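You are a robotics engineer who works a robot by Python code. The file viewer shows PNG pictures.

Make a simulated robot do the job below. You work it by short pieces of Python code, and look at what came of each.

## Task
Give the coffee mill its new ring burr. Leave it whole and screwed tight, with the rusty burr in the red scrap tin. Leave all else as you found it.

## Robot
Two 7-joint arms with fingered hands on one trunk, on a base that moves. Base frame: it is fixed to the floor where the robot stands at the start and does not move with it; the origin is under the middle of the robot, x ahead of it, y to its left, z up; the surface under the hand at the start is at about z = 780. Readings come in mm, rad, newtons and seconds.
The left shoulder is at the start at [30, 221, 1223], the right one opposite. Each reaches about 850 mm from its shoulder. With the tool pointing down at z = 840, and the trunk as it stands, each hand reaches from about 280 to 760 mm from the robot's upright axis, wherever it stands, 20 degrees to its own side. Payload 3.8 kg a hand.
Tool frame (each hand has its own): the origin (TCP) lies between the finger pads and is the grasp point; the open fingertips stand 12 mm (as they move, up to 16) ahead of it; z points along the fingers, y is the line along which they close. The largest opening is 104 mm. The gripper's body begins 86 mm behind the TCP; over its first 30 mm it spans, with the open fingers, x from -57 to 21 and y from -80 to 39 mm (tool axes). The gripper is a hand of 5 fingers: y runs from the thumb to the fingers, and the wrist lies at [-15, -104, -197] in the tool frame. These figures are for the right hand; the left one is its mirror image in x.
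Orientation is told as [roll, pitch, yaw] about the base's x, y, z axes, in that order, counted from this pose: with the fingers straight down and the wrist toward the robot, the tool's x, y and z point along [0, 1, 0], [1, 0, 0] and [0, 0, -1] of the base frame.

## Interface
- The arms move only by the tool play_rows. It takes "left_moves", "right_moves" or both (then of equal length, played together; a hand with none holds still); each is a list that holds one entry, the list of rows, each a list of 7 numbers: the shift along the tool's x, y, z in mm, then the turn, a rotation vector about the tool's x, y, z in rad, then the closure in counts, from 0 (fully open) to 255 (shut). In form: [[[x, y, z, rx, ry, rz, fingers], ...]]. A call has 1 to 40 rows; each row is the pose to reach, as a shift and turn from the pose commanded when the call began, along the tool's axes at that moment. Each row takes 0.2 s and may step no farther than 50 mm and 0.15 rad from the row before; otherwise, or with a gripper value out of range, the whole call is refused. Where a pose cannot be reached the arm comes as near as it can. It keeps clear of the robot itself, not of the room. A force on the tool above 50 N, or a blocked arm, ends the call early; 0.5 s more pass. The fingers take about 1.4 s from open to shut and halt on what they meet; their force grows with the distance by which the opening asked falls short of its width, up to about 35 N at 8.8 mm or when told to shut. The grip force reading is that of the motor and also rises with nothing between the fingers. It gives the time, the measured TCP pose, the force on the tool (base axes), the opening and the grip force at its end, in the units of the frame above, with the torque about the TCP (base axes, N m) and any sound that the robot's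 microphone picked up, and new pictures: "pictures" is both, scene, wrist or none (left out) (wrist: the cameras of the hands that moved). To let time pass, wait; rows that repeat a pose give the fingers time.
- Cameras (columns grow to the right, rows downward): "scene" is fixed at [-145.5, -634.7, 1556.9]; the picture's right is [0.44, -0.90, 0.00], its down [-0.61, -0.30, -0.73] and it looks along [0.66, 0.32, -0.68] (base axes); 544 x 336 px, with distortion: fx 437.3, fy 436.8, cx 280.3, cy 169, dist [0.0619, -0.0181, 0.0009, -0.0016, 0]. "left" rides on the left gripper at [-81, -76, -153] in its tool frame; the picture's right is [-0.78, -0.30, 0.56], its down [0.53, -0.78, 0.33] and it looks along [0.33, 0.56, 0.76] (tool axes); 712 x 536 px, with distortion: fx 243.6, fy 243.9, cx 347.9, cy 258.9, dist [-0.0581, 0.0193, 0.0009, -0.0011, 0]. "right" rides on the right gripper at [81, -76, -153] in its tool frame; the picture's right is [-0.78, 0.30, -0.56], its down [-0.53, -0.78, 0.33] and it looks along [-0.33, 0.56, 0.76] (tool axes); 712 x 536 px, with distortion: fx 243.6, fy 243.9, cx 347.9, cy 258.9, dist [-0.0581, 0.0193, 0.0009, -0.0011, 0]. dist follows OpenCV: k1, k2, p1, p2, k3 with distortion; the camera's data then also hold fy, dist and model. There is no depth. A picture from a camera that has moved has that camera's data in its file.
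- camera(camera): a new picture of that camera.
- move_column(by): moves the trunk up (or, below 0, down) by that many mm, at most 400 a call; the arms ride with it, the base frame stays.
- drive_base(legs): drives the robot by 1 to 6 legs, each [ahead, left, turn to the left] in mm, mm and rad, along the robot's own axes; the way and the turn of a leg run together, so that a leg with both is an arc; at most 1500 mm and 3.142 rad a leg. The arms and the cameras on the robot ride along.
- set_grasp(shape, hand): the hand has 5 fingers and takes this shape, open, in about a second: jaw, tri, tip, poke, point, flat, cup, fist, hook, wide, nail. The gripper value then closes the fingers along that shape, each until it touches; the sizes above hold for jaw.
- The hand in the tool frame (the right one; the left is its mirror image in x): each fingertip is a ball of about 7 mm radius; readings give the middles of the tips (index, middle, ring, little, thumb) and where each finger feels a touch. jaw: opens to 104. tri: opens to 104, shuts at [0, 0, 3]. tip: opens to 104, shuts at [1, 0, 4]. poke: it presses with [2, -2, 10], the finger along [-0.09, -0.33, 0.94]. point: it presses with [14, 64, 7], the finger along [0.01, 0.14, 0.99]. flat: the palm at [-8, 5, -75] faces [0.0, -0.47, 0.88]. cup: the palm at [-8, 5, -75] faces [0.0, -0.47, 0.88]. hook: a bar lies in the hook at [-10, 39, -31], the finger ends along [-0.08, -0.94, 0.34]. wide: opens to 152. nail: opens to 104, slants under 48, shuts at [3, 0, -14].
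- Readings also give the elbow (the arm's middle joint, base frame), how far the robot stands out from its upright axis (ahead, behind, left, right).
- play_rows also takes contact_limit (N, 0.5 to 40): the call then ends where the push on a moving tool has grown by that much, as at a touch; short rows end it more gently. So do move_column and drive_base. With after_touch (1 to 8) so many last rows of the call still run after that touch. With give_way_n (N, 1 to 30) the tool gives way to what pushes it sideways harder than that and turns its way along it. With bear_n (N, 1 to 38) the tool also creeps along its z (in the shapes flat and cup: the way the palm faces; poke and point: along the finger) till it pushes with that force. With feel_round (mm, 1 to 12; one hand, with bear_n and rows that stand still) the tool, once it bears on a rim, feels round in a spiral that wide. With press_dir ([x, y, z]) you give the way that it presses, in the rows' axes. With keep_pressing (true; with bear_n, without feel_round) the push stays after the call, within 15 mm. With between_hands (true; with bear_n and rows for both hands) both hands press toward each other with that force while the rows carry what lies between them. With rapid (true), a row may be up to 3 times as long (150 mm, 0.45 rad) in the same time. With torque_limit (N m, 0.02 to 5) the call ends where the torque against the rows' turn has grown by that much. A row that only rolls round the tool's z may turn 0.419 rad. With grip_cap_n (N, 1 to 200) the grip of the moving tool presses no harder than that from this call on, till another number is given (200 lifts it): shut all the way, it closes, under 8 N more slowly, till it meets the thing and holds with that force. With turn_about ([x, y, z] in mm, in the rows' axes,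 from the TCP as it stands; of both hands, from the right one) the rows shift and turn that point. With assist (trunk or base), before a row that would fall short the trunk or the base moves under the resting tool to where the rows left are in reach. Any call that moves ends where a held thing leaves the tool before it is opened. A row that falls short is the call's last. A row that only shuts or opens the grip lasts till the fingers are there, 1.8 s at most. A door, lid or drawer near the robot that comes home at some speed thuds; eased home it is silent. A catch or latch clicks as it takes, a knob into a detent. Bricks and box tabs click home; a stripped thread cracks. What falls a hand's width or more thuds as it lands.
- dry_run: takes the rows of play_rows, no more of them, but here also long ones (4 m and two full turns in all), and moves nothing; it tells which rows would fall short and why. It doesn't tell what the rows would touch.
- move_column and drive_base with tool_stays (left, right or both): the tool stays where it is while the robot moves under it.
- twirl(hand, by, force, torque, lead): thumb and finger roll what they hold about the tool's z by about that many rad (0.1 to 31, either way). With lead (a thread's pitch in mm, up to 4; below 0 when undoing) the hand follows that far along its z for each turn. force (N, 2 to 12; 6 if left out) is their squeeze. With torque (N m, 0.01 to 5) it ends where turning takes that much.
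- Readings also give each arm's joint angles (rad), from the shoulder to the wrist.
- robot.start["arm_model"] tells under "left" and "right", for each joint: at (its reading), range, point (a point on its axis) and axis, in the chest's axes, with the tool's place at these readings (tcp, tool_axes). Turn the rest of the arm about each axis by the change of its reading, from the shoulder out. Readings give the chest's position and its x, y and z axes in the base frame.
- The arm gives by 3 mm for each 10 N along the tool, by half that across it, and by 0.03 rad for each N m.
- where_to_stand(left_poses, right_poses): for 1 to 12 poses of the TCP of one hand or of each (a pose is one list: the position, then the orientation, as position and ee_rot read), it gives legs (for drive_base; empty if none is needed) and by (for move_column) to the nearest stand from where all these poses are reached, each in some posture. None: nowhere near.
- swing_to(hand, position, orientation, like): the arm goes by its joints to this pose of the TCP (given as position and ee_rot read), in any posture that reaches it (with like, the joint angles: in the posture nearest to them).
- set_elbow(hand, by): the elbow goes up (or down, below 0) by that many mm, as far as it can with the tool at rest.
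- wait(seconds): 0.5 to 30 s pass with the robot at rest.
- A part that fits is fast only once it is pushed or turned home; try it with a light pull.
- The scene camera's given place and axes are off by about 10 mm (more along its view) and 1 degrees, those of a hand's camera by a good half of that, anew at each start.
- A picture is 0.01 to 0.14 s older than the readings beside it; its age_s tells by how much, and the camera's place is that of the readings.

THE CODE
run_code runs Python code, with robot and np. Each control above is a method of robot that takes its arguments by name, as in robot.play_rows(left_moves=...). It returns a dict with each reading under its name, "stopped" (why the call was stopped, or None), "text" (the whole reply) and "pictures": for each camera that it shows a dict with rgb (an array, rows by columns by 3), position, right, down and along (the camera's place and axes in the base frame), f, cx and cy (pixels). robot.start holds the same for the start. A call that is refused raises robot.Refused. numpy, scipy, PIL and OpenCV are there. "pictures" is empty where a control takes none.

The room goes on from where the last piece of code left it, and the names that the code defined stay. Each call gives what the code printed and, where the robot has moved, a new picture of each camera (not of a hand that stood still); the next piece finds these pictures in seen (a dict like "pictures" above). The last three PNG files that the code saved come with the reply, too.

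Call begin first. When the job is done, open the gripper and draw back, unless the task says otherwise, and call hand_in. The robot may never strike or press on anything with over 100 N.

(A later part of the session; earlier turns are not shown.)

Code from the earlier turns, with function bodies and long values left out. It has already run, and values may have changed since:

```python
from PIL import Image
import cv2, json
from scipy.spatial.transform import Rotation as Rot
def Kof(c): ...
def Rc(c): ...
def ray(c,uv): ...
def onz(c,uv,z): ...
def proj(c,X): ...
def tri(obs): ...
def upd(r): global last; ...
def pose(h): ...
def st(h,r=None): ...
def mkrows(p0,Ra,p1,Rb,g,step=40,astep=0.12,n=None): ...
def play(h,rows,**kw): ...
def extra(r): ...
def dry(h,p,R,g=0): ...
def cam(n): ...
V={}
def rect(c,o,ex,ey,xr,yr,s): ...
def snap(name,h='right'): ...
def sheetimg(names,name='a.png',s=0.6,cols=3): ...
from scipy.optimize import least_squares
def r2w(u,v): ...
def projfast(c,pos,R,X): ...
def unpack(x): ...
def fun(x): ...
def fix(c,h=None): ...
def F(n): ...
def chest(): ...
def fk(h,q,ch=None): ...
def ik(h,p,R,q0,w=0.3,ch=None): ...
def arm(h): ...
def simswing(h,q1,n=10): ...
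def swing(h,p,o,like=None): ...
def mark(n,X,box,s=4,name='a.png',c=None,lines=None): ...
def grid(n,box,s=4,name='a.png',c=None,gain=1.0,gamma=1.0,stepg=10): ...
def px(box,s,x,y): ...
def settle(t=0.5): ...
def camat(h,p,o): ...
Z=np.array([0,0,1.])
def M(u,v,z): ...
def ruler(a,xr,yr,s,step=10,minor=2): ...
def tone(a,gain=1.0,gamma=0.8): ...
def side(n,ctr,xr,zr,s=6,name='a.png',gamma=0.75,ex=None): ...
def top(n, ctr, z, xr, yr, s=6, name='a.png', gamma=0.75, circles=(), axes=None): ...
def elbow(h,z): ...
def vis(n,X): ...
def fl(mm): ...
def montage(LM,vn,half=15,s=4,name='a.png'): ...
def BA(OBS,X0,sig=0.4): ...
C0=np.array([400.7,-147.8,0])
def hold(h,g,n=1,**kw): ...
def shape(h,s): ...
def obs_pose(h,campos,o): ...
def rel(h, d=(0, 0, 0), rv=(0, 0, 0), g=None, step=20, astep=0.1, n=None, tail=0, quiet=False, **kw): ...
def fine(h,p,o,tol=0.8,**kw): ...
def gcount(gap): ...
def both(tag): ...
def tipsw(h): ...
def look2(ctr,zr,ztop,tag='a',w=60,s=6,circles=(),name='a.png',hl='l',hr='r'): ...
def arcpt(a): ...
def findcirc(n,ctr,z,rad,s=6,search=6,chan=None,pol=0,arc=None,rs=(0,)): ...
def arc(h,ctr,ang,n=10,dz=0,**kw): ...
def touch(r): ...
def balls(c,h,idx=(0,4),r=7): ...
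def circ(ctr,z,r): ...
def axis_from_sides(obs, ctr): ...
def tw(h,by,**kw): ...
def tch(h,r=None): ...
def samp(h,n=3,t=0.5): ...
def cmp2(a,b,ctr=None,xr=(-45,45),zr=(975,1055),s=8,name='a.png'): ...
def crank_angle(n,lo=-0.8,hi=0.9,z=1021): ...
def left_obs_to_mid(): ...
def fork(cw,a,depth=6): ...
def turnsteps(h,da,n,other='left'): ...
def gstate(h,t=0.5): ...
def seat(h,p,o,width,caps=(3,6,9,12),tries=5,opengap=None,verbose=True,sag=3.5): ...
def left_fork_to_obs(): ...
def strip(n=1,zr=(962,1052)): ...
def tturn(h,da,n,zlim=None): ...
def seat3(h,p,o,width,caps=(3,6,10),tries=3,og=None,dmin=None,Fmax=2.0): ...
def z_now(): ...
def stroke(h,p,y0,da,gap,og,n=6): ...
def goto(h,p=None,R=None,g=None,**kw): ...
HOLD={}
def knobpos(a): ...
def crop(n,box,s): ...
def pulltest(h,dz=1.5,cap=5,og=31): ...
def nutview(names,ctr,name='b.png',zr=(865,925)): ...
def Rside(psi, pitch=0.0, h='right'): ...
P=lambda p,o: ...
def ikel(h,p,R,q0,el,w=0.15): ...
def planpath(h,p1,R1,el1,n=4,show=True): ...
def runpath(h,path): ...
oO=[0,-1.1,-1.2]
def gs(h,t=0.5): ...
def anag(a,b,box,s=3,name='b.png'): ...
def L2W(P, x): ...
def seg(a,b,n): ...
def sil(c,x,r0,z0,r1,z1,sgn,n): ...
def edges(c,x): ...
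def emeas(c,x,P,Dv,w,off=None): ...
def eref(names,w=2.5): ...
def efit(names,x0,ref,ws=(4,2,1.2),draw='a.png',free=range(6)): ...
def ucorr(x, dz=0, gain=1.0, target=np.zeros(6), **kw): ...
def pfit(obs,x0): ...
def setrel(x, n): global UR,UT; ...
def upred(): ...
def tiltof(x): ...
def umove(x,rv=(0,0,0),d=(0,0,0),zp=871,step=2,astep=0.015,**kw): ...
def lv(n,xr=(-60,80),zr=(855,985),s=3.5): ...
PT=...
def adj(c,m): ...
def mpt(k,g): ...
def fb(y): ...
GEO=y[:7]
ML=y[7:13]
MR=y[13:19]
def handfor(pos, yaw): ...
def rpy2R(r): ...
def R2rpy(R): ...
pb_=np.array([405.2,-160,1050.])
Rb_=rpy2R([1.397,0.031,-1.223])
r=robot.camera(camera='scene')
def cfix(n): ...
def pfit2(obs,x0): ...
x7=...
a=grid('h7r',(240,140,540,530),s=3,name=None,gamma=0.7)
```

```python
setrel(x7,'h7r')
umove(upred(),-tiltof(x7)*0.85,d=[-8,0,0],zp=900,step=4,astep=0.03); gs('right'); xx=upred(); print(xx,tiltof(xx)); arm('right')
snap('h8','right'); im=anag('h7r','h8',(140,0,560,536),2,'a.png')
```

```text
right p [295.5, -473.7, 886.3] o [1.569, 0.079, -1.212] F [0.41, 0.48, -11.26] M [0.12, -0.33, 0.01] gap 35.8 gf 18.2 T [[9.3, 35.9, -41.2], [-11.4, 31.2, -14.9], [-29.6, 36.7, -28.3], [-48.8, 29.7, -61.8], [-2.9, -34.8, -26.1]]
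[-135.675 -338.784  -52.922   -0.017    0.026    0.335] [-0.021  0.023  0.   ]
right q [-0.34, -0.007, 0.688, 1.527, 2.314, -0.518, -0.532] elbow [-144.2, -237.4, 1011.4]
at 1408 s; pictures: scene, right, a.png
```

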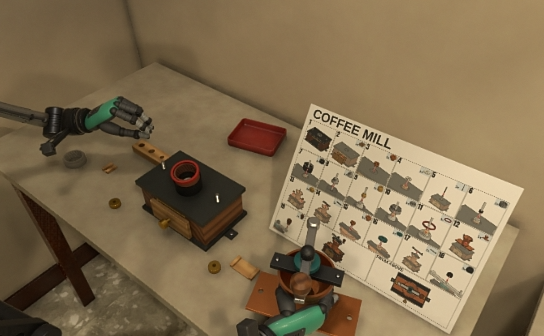

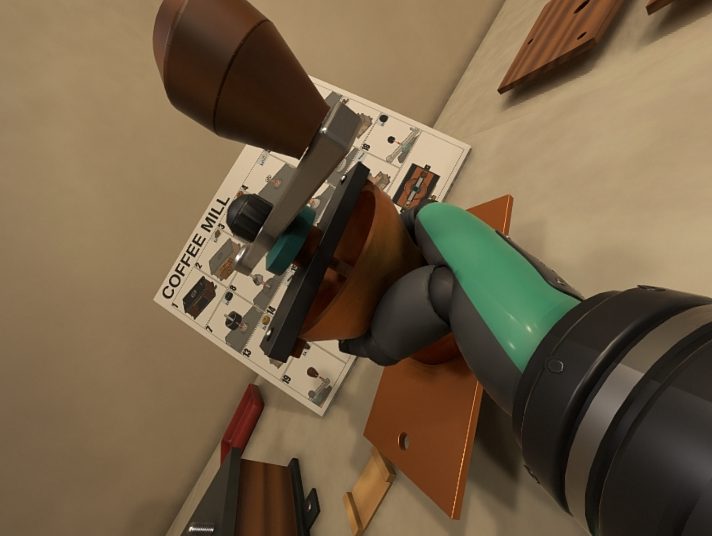

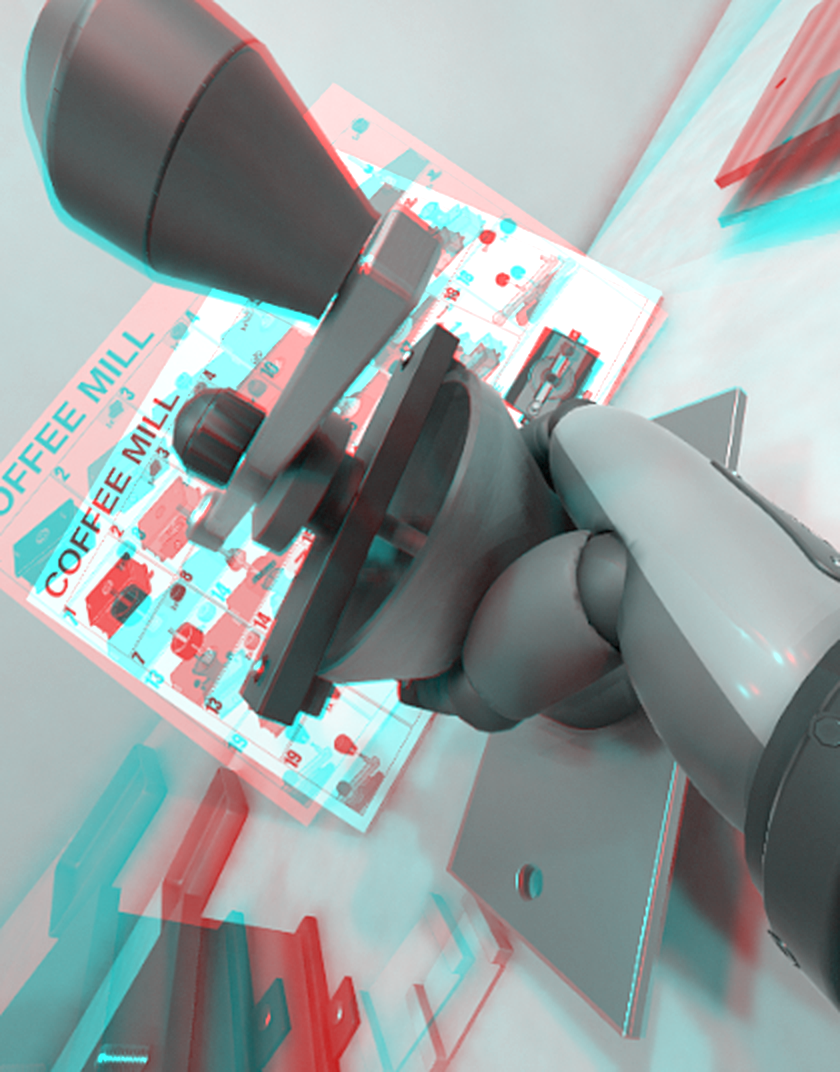

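```python
rel('right',[0,0,-24],step=4,quiet=True); Fm=gs('right')
for i in range(12):
    rel('right',[0,0,-2.5],quiet=True); r=settle(0.5); Fm=np.array(r['right_mean force']); print(r['right_position'],Fm,r['right_moment'])
    if Fm[2]>-3: break
snap('h9','right'); im=anag('h8','h9',(140,0,560,536),2,'a.png')
```

```text
right p [295.4, -474.6, 861.7] o [1.568, 0.079, -1.212] F [0.3, -0.04, -11.58] M [0.1, -0.35, 0.04] gap 36.0 gf 18.3 T [[9.3, 36.5, -41.3], [-11.0, 30.3, -14.8], [-29.9, 36.8, -26.6], [-50.0, 27.6, -65.3], [-3.3, -35.5, -26.3]]
[296.1, -474.5, 858.6] [ -0.15  -0.19 -11.81] [0.12, -0.34, 0.04]
[296.7, -474.1, 856.6] [  0.06  -0.17 -11.66] [0.1, -0.3, -0.03]
[296.2, -473.5, 854.5] [ -0.22  -0.33 -11.53] [0.11, -0.35, 0.0]
[295.3, -475.4, 852.8] [  0.38  -0.18 -11.31] [0.15, -0.33, -0.01]
[295.7, -475.2, 850.8] [  0.01  -0.23 -10.13] [-0.22, -0.67, 0.26]
[296.0, -475.4, 847.4] [ -0.03  -0.04 -10.53] [0.11, -0.32, -0.02]
[296.7, -473.0, 846.9] [ 0.25  0.56 -8.19] [0.0, -0.36, 0.06]
[295.7, -475.0, 844.4] [-1.27  1.18 -5.65] [-0.06, -0.44, -0.04]
[295.0, -473.8, 842.8] [-1.78  0.71 -3.5 ] [-0.18, -0.56, -0.03]
[293.1, -473.7, 840.7] [-2.2  -1.08 -0.61] [-0.24, -0.49, -0.05]
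at 1421 s; pictures: scene, right, a.png
```

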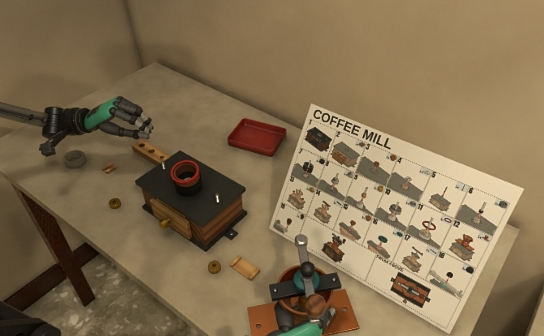

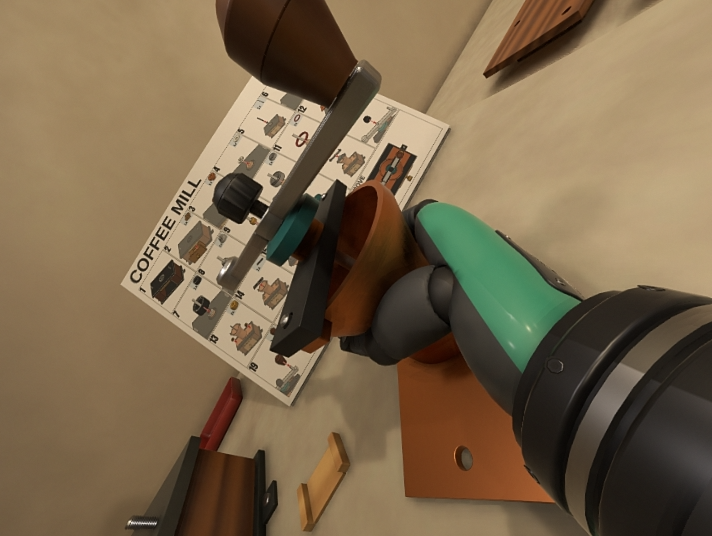

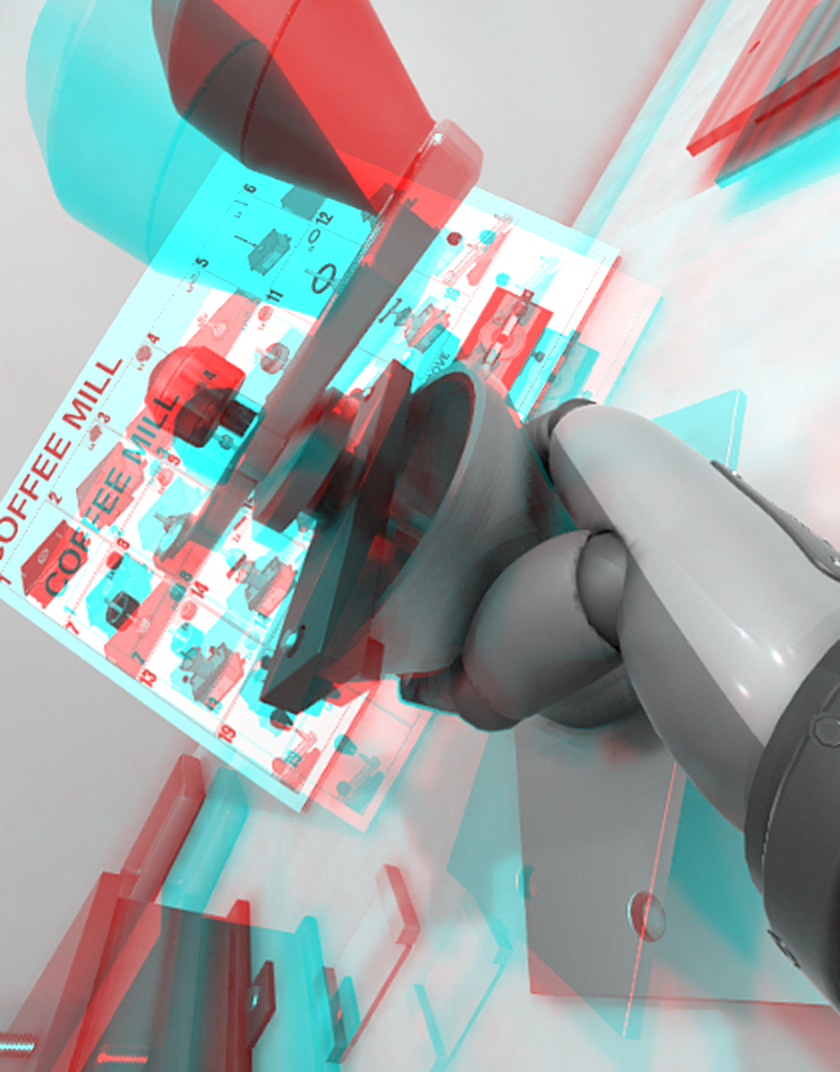

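```python
HOLD['right']=False
hold('right',255,grip_cap_n=8); gs('right')
hold('right',255,grip_cap_n=3); gs('right')
play('right',[[0,0,0,0,0,0,int(g)] for g in np.linspace(gcount(40),gcount(92),8)]); gs('right')
snap('h10','right')
p,R=pose('right')
goto('right',p+Z*3,R,quiet=True)
r=dry('right',p+Z*4-R[:,2]*85,R)
```

```text
right p [293.5, -474.4, 839.5] o [1.563, 0.073, -1.21] F [-2.29, -0.54, -0.26] M [-0.28, -0.31, -0.05] gap 34.7 gf 8.1 T [[9.7, 34.7, -42.5], [-10.3, 32.2, -19.0], [-28.9, 35.2, -23.8], [-48.9, 36.5, -54.4], [-0.9, -34.6, -30.8]]
right p [293.6, -474.3, 839.5] o [1.56, 0.075, -1.211] F [-2.07, -1.41, -0.93] M [-0.2, -0.27, -0.01] gap 35.2 gf 3.2 T [[10.3, 35.0, -43.2], [-11.4, 32.4, -19.1], [-30.5, 36.2, -24.2], [-51.0, 39.2, -53.7], [-2.0, -35.0, -29.5]]
right p [294.0, -473.1, 840.1] o [1.561, 0.055, -1.213] F [-1.43, 0.41, -0.42] M [-0.28, -0.25, -0.12] gap 96.7 gf 3.4 T [[12.6, 33.4, -49.6], None, None, [-47.0, 32.5, -50.0], [6.9, -33.3, -49.2]]
every row is in reach
right fingertips at the last pose, as now bent (base frame): [[239.0, -548.0, 847.0], [238.0, -550.0, 830.0], [233.0, -545.0, 814.0], [218.0, -559.0, 798.0], [201.0, -452.0, 846.0]]
at 1428 s; pictures: scene, right
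```

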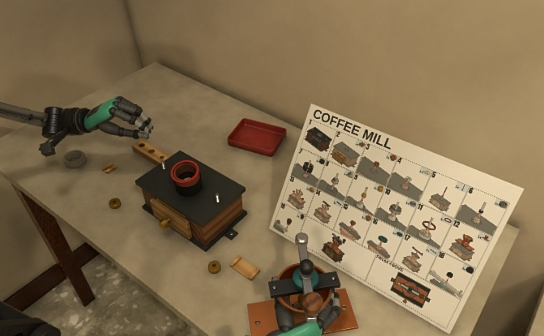

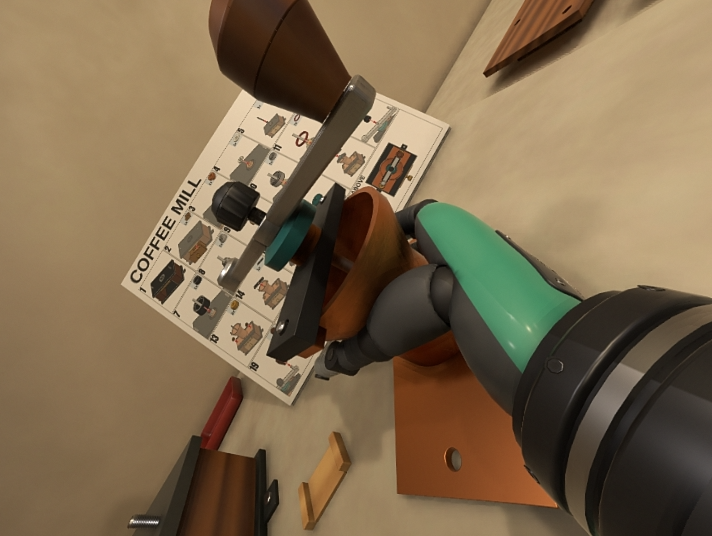

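```python
p,R=pose('right')
goto('right',p+Z*1-R[:,2]*30,R,step=4,quiet=True); gs('right')
goto('right',p+Z*8-R[:,2]*85,R,step=8,quiet=True); gs('right'); arm('right'); snap('h11','right')
snap('c_side','left')
goto('left',[450,30,1020],[0,-0.5,-0.7],step=25,quiet=True)
oT=[0,0,-0.45]
goto('left',[440,-100,1010],oT,step=25); arm('left'); snap('c_top1','left')
top('c_top1',C0,928,(-60,60),(-60,60),s=8,name='a.png',circles=(29,21),gamma=0.6)
side('c_side',C0,(-50,70),(860,945),s=10,name='b.png',gamma=0.55)
```

```text
(false held-thing stop, going on)
right p [266.2, -484.3, 842.3] o [1.568, 0.08, -1.206] F [-0.2, -0.07, 0.21] M [-0.04, 0.0, 0.02] gap 92.4 gf 0.0 T []
right p [216.6, -503.6, 849.2] o [1.562, 0.074, -1.206] F [-0.04, -0.04, -0.02] M [-0.02, -0.03, 0.0] gap 92.4 gf 0.1 T []
right q [-0.379, 0.0, 0.836, 1.347, 2.37, -0.771, -0.597] elbow [-158.6, -241.6, 1018.3]
left pos [ 438.1  -99.1 1010.7] rot [0.003, 0.008, -0.449] F [0.4, 0.1, -0.2] M [-0.01, 0.02, 0.02] gap 4.1 gf 0.1 stop: None
  | left joints allow a turn about the tool's z of: [1.571, -1.222]
left q [0.942, 0.108, -1.028, 1.478, 0.478, -1.347, 0.606] elbow [180.6, 226.0, 1131.0]
at 1439 s; pictures: scene, right, left, a.png, b.png
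```

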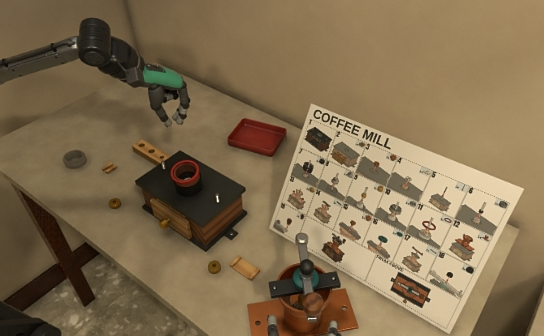

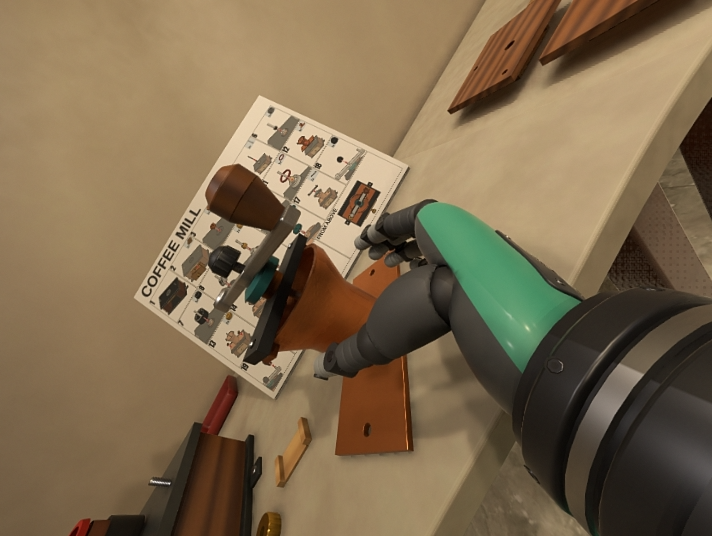

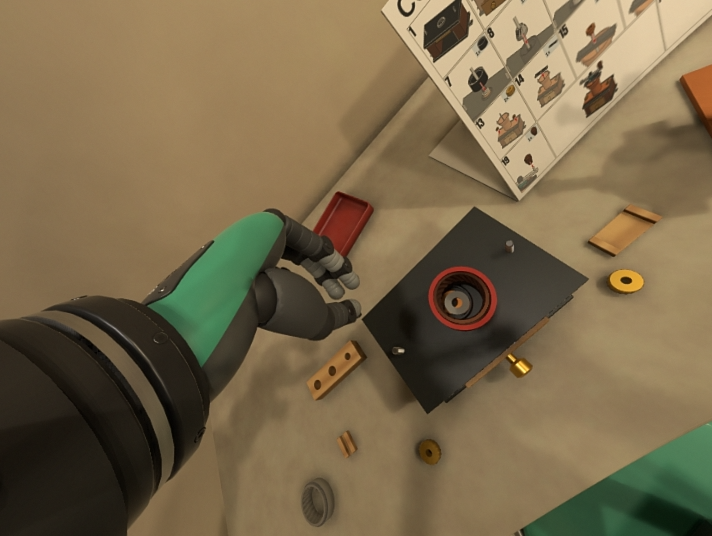

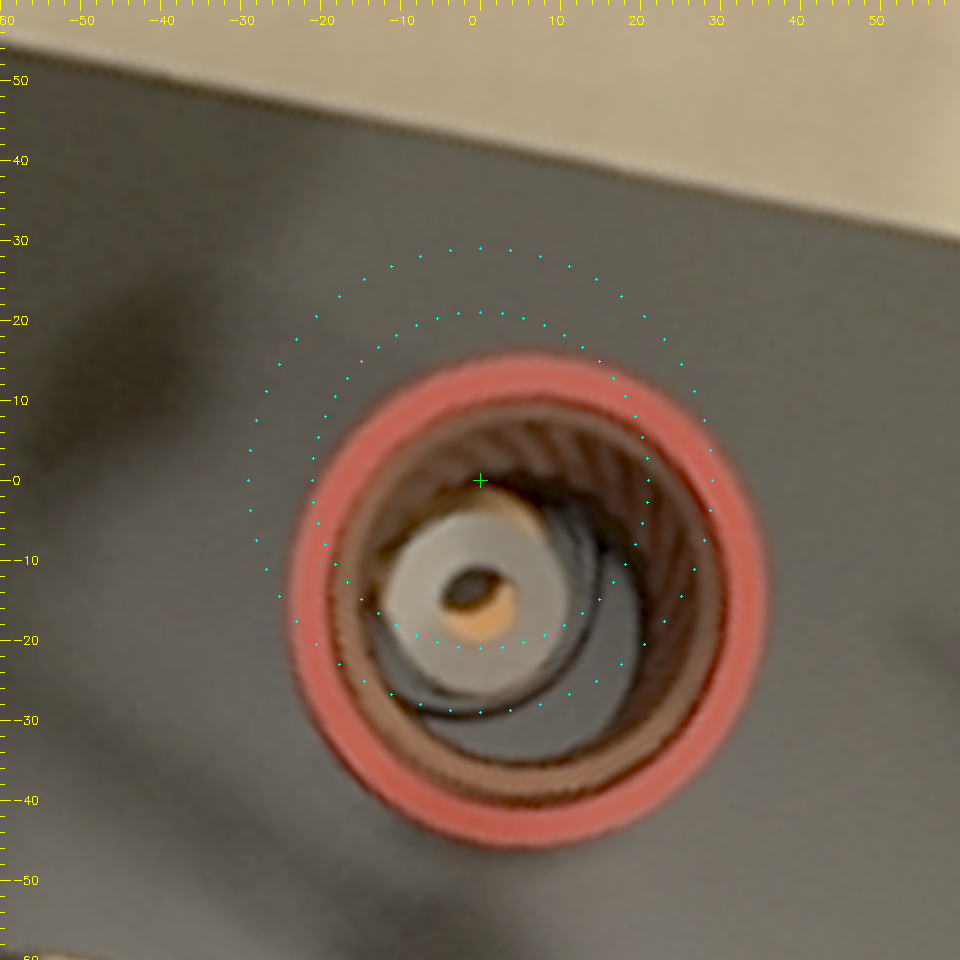

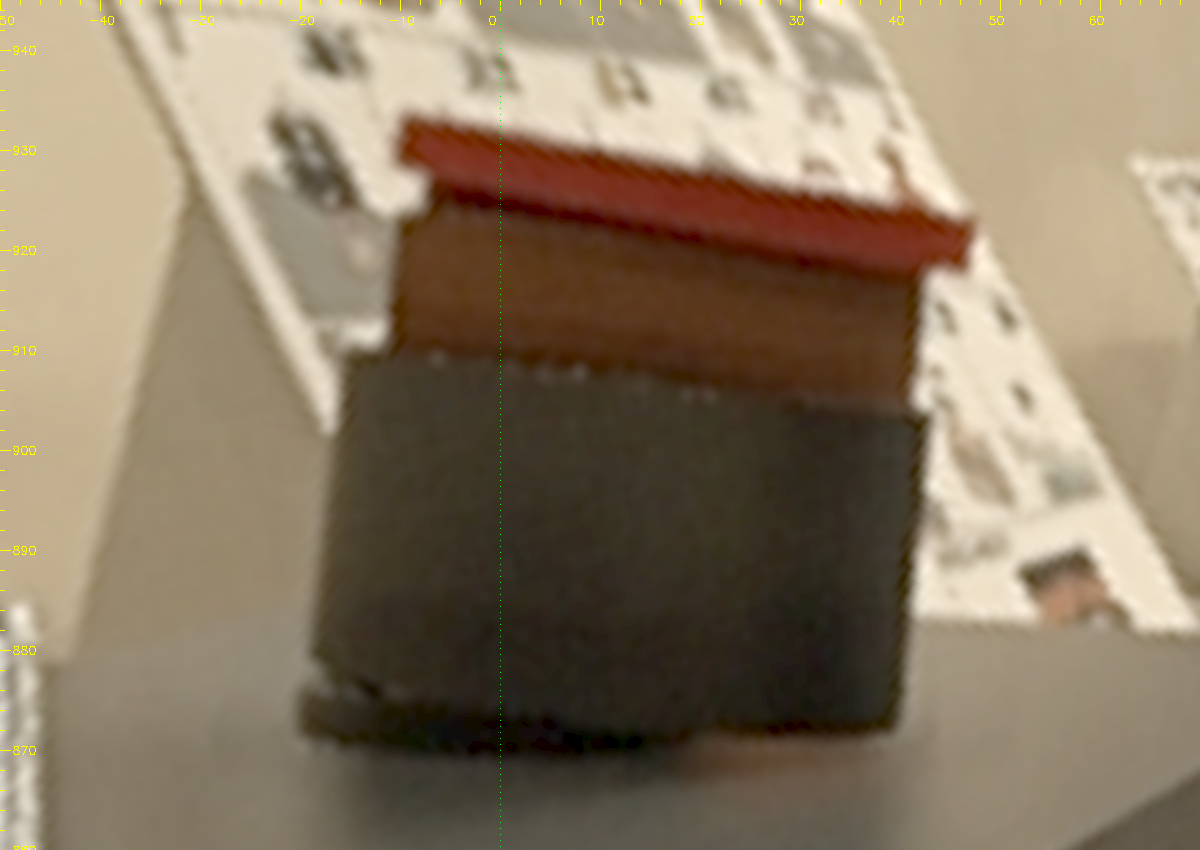

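```python
p=obs_pose('left',[C0[0]-4,C0[1],1075],oT); print(p)
goto('left',p+Z*30,oT,step=20,quiet=True); goto('left',p,oT,step=10,contact_limit=3); settle(); snap('c_top2','left'); print(F('c_top2')['position'])
top('c_top2',C0,884,(-45,45),(-45,45),s=11,name='a.png',circles=(4,12.5),gamma=0.55)
for z,r_ in ((891,4),):
    for s_ in (-85,85): print(findcirc('c_top2',M(0,s_,z),z,3.5,search=5,rs=(-0.5,0,0.5)))
```

```text
[ 500.366 -107.921  922.   ]
left pos [ 501.  -107.3  920.7] rot [-0.001, -0.011, -0.449] F [-1.5, 0.0, 0.3] M [0.03, -0.02, 0.01] gap 4.1 gf 0.1 stop: None
  | left joints allow a turn about the tool's z of: [0.873, -0.873]
[ 387.894 -145.381 1081.207]
(array([ 385.147, -232.072,  891.   ]), 3.0, np.float64(1.1502202849553962))
(array([419.753, -64.278, 891.   ]), 4.0, np.float64(1.1826713189163818))
at 1442 s; pictures: scene, left, a.png
```

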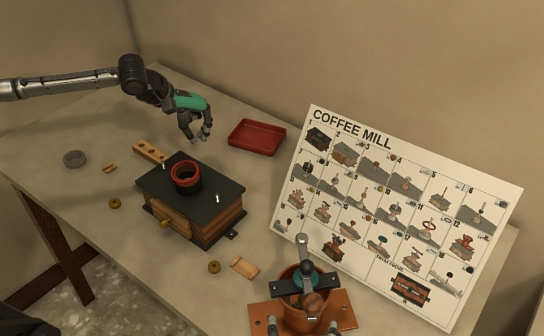

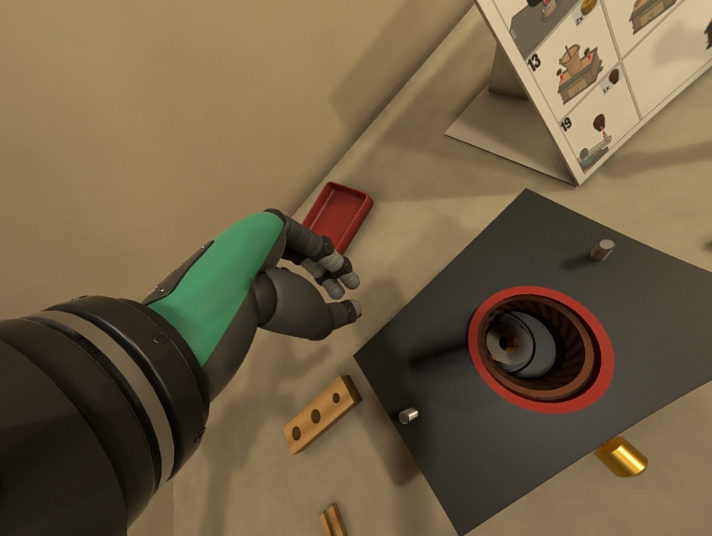

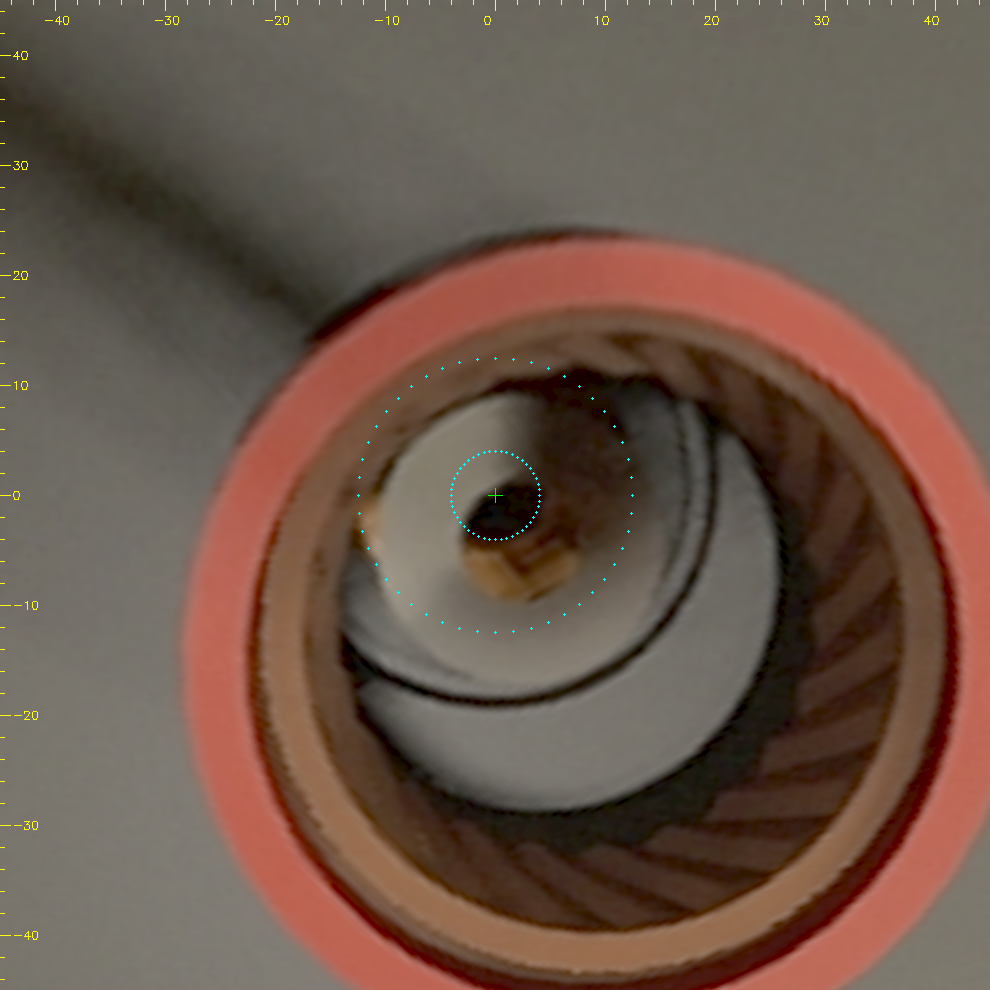

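```python
tl=np.array([0.037,-0.082,0]); Rt=Rot.from_rotvec(tl).as_matrix(); RT=Rt@rpy2R(oT); axc=Rt@Z
pc=C0+np.array([-9.8,-4.6,903])
goto('left',[470,-120,975],oT,step=20,quiet=True)
hold('left',gcount(76),grip_cap_n=200)
goto('left',pc+axc*55,RT,step=15,quiet=True); settle(); snap('c1','left')
c,rr,v=findcirc('c1',[386.5,-154.2,928],928,29,search=5,rs=(-1,-0.5,0,0.5)); print(c,rr,v)
goto('left',pc,RT,step=5,contact_limit=2.5); gs('left'); snap('c2','left')
```

```text
[ 384.75 -152.45  928.  ] 28 0.8666794772657762
left pos [ 391.8 -150.9  904.2] rot [0.073, -0.06, -0.458] F [0.0, -0.1, -1.1] M [0.01, 0.05, 0.01] gap 75.4 gf 0.0 stop: None
  | left joints allow a turn about the tool's z of: [1.571, -0.698]
left p [391.8, -150.8, 904.2] o [0.073, -0.06, -0.458] F [0.03, 0.12, -0.24] M [0.03, 0.0, -0.02] gap 75.4 gf 0.0 T []
at 1450 s; pictures: scene, left
```

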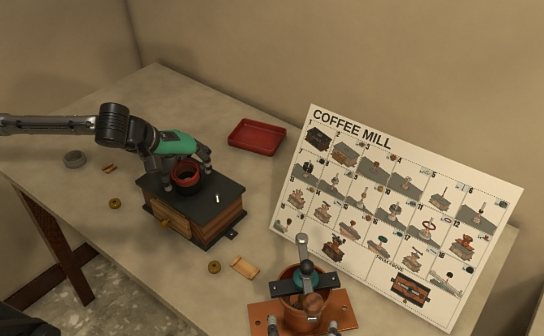

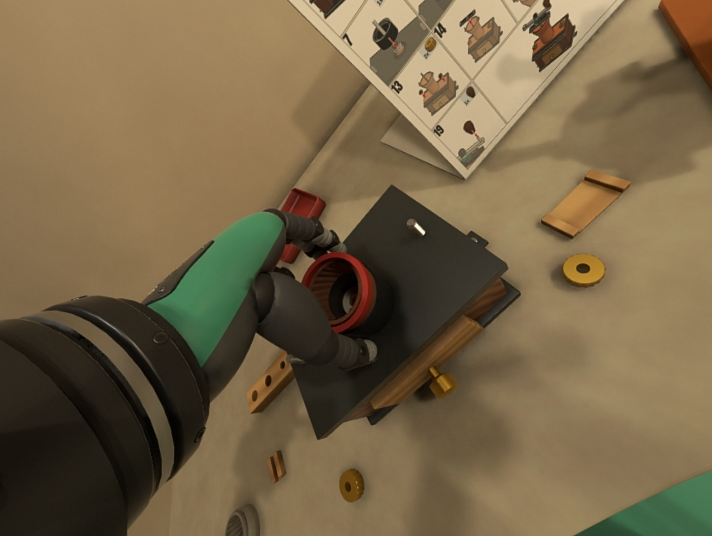

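```python
fine('left',pc,RT)
hold('left',gcount(62))
for c in (3,6,9):
    hold('left',255,grip_cap_n=c); gs('left')
T=tch('left'); ok=sum(t is not None for t in T)>=3
if ok:
    HOLD['left']=True
    rel('left',axc*8,step=2,quiet=True); gs('left')
    rel('left',axc*30,step=5,quiet=True); gs('left'); snap('c3','left')
```

```text
left pos [ 390.5 -150.9  903. ] rot [0.073, -0.06, -0.451] F [0.2, 0.4, 0.3] M [-0.03, 0.01, -0.03] gap 75.4 gf 0.0 stop: None
left p [390.6, -151.0, 903.1] o [0.072, -0.06, -0.448] F [0.67, 0.16, 0.5] M [-0.01, -0.01, -0.01] gap 55.1 gf 2.7 T [[-6.4, 29.1, 4.6], [8.3, 29.9, 4.1], None, None, [1.0, -29.5, 3.2]]
left p [390.6, -151.0, 902.8] o [0.072, -0.06, -0.448] F [0.14, -0.42, -0.06] M [0.01, -0.01, 0.01] gap 53.6 gf 6.1 T [[-7.3, 29.0, 4.8], [7.8, 28.8, 4.6], None, None, [1.0, -29.2, 3.5]]
left p [390.5, -151.0, 903.0] o [0.074, -0.058, -0.45] F [0.29, -0.08, 0.2] M [-0.03, 0.03, -0.02] gap 52.8 gf 8.9 T [[-6.6, 28.9, 4.2], [8.2, 29.5, 3.8], None, None, [1.2, -29.1, 3.0]]
left p [389.4, -153.6, 911.0] o [0.072, -0.059, -0.45] F [-0.16, -0.11, -1.29] M [-0.01, 0.0, 0.01] gap 52.7 gf 8.7 T [[-7.2, 29.0, 3.8], [7.9, 28.8, 3.6], None, None, [0.7, -28.6, 3.0]]
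left p [386.9, -155.2, 940.1] o [0.073, -0.061, -0.45] F [0.17, 0.48, -1.94] M [-0.02, 0.0, 0.02] gap 52.7 gf 9.3 T [[-7.0, 29.0, 4.1], [7.8, 28.9, 4.1], None, None, [1.1, -29.5, 3.4]]
at 1461 s; pictures: scene, left
```

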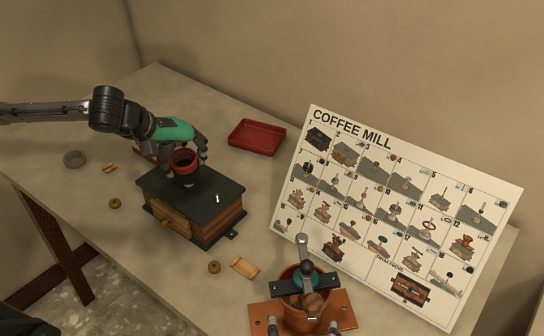

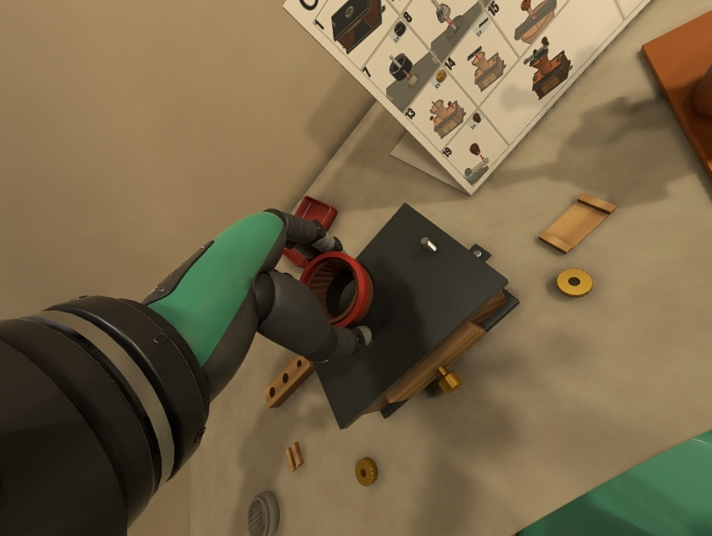

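```python
def setdown(h,xy,o,ztcp,above=10,over=6,cl=1.5):
    goto(h,[xy[0],xy[1],ztcp+above],o,step=12,quiet=True); F0=gs(h)
    r=rel(h,[0,0,-(above+over)],step=1.5,contact_limit=cl,quiet=True); print('  stop:',bool(r['stopped'])); return gs(h)
goto('left',[390,-150,955],oT,step=8,astep=0.03,quiet=True)
goto('left',[412,55,950],oT,step=15,quiet=True)
setdown('left',(412,55),oT,809,cl=2.2)
HOLD['left']=False
hold('left',gcount(72),grip_cap_n=200); pS3=pose('left')[0].copy()
goto('left',pS3+Z*60,oT,step=10,quiet=True); snap('c4','left')
goto('left',[430,0,960],oT,step=20,quiet=True)
p=obs_pose('left',[C0[0]+4,C0[1],1068],oT); hold('left',gcount(20))
goto('left',p+Z*30,oT,step=20,quiet=True); goto('left',p,oT,step=10,contact_limit=3,quiet=True); settle(); snap('c_top3','left'); print(F('c_top3')['position'])
top('c_top3',C0,882,(-35,35),(-35,35),s=14,name='a.png',circles=(5,13,20),gamma=0.55)
```

```text
left p [413.1, 54.2, 819.1] o [-0.001, 0.0, -0.45] F [0.01, 0.33, -2.29] M [0.02, 0.01, 0.04] gap 52.5 gf 8.8 T [[-8.0, 29.2, 4.1], [8.1, 29.1, 3.7], None, None, [-0.2, -28.7, 3.2]]
  stop: True
left p [413.6, 53.6, 807.6] o [-0.001, 0.0, -0.45] F [-0.25, 0.13, -1.6] M [0.03, -0.05, -0.01] gap 52.5 gf 9.1 T [[-7.4, 28.9, 3.8], [8.5, 28.2, 4.0], None, None, [1.7, -29.3, 2.6]]
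[ 396.275 -149.256 1075.37 ]
at 1483 s; pictures: scene, left, a.png
```

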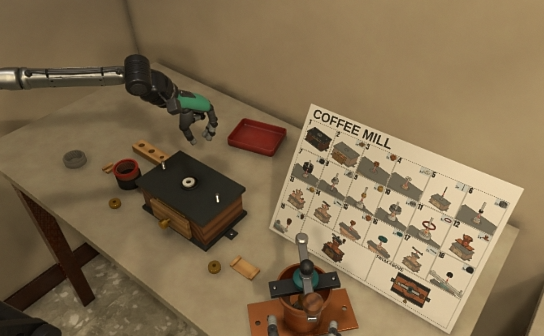

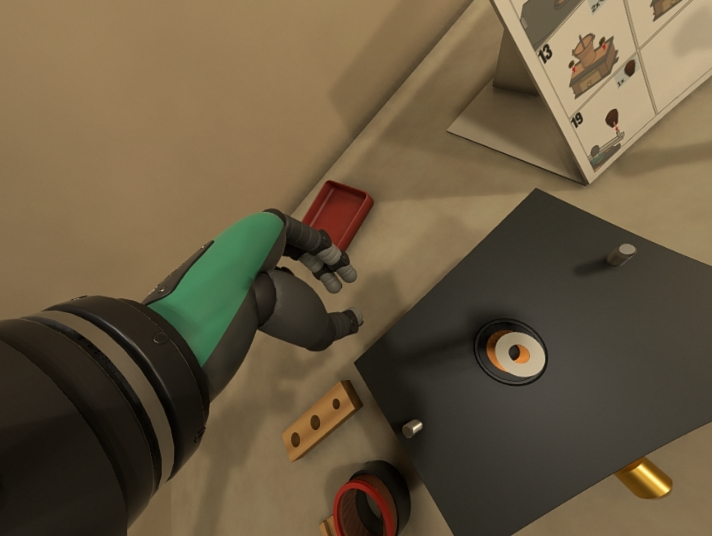

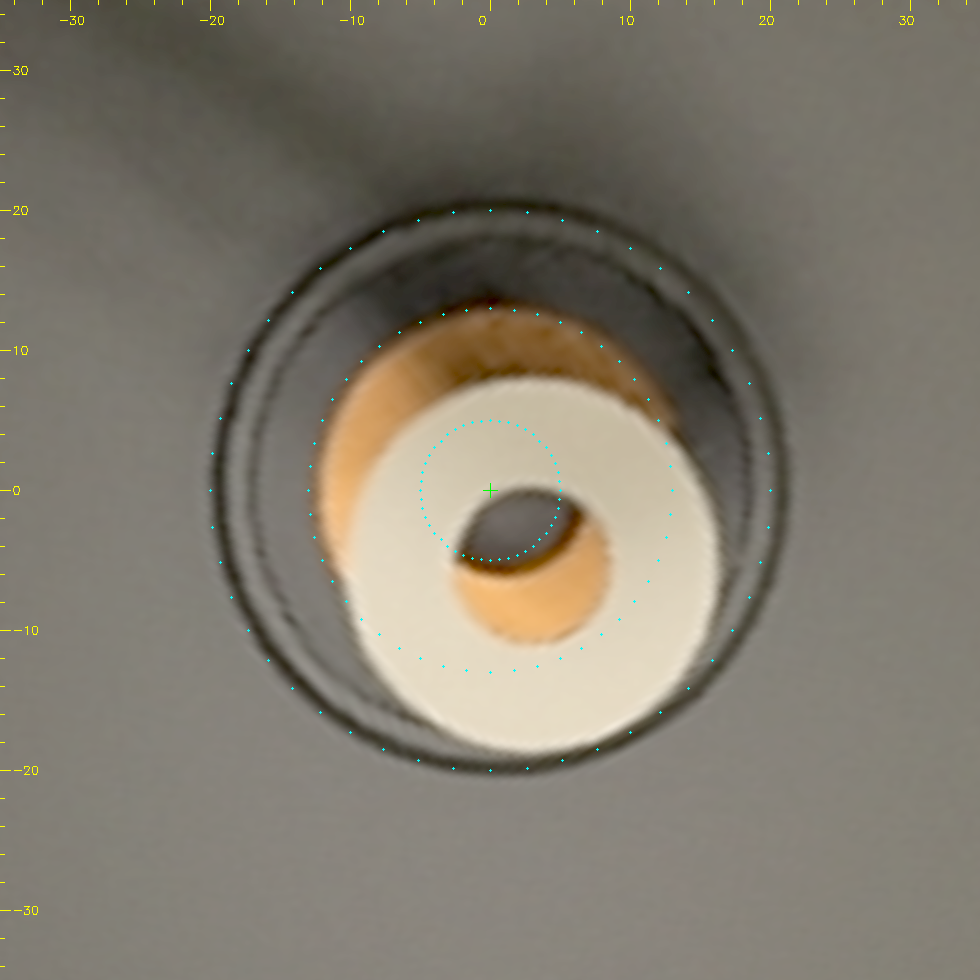

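```python
cw,rw,v=findcirc('c_top3',C0+np.array([-5.4,-2.9,882]),882,13,search=3,rs=(-0.5,0,0.5)); cr,rr,v=findcirc('c_top3',C0,875,21,search=3,rs=(-0.5,0,0.5,1)); print(cw,rw,cr,rr)
goto('left',[480,-80,990],[0,-0.3,-0.7],step=20,quiet=True)
pO2=obs_pose('left',[340,30,935],oO); print(pO2)
goto('left',pO2+Z*40,oO,step=20,quiet=True); goto('left',pO2,oO,step=8,contact_limit=3,quiet=True); settle(); snap('c_side2','left'); arm('left')
side('c_side2',C0,(-35,35),(860,900),s=16,name='a.png',gamma=0.55)
```

```text
[ 395.3 -150.7  882. ] 13.5 [ 401.2  -148.55  875.  ] 21.5
[477.396 -99.867 933.332]
left q [1.038, 0.148, -1.869, 0.641, 0.782, 1.007, 0.562] elbow [182.0, 236.6, 1132.5]
at 1489 s; pictures: scene, left, a.png
```

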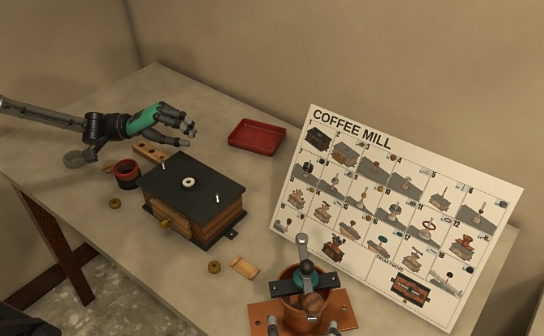

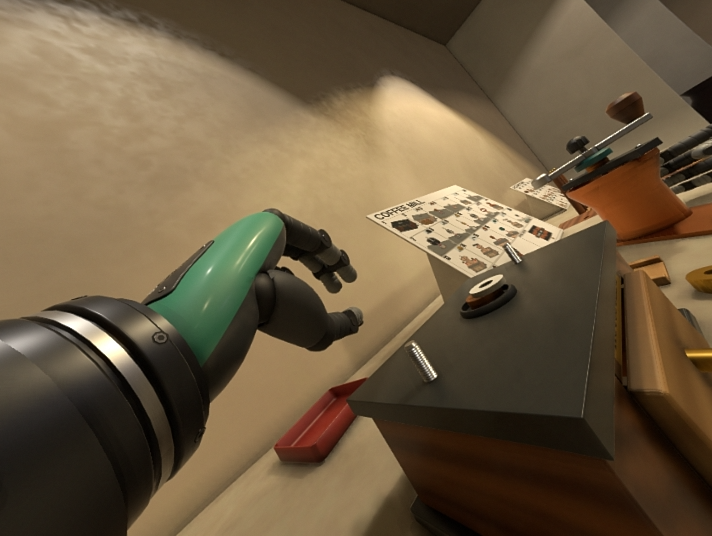

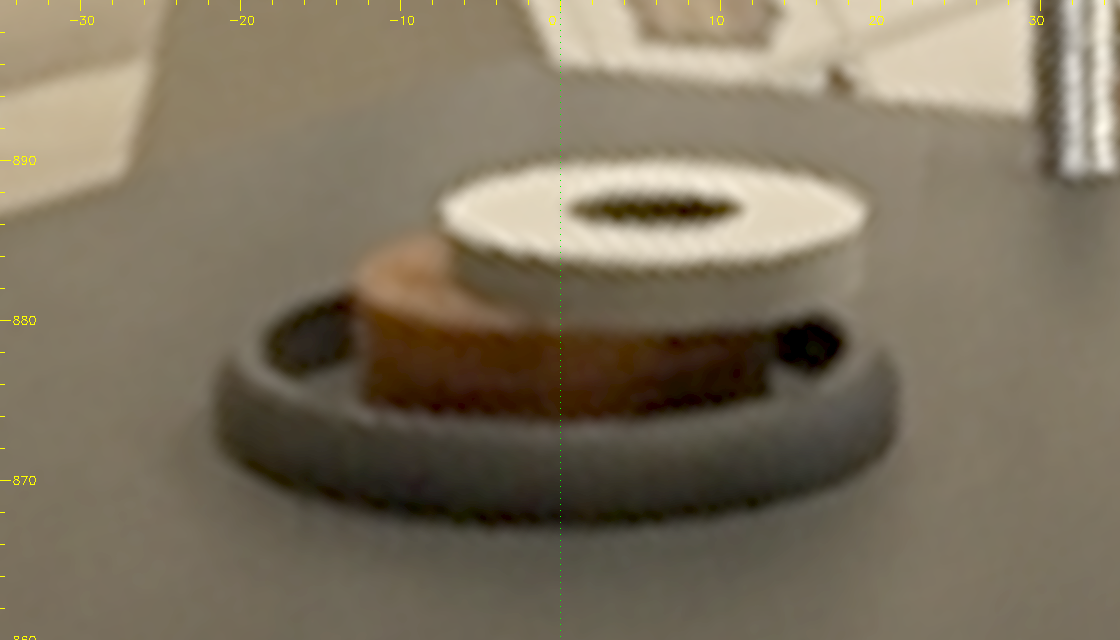

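```python
AX=np.array([401.0,-148.4,0]); oW=[0,0,0.3]
goto('left',pO2+np.array([-10,0,50]),oO,step=15,quiet=True)
goto('left',[430,-120,960],[0,0,-0.2],step=20,quiet=True)
r=dry('left',AX+Z*890,oW)
if 'every row' in r['text']:
    hold('left',gcount(44),grip_cap_n=200)
    goto('left',AX+Z*915,oW,step=12,quiet=True); fine('left',AX+Z*903,oW); arm('left')
    snap('c5','left'); print(findcirc('c5',AX,877,21,search=4,rs=(-0.5,0,0.5)), findcirc('c5',AX+np.array([-5.6,-2.3,0]),886.5,13,search=4))
    r=rel('left',[0,0,-13],step=1.5,contact_limit=1.5,quiet=True); print(r['stopped']); gs('left'); print(tipsw('left').round(1))
    snap('c6','left'); grid('c6',(290,230,410,360),s=8,name='a.png',gamma=0.6)
```

```text
every row is in reach
left fingertips at the last pose, as now bent (base frame): [[420.0, -152.0, 886.0], [415.0, -135.0, 886.0], [387.0, -127.0, 945.0], [383.0, -116.0, 952.0], [384.0, -154.0, 887.0]]
left pos [ 401.  -148.1  903. ] rot [-0.003, 0.003, 0.301] F [0.5, 0.9, 0.1] M [-0.01, -0.02, 0.0] gap 42.9 gf 0.1 stop: None
left q [0.969, -0.192, -1.398, 1.082, 0.253, -1.511, 1.574] elbow [168.3, 139.3, 1135.4]
(array([ 403.  , -149.65,  877.  ]), 20.5, np.float64(0.6488686241996164)) (array([ 396.65, -149.45,  886.5 ]), 13, np.float64(1.082035491494349))
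None
left p [401.0, -149.0, 890.4] o [-0.001, 0.005, 0.301] F [-0.21, 0.27, 0.11] M [-0.01, 0.01, 0.02] gap 42.9 gf 0.1 T []
[[ 431.3 -149.2  886.4]
 [ 426.2 -132.3  886.2]
 [ 387.7 -127.   944.9]
 [ 383.3 -117.4  951.7]
 [ 372.2 -157.8  887.7]]
at 1500 s; pictures: scene, left, a.png
```

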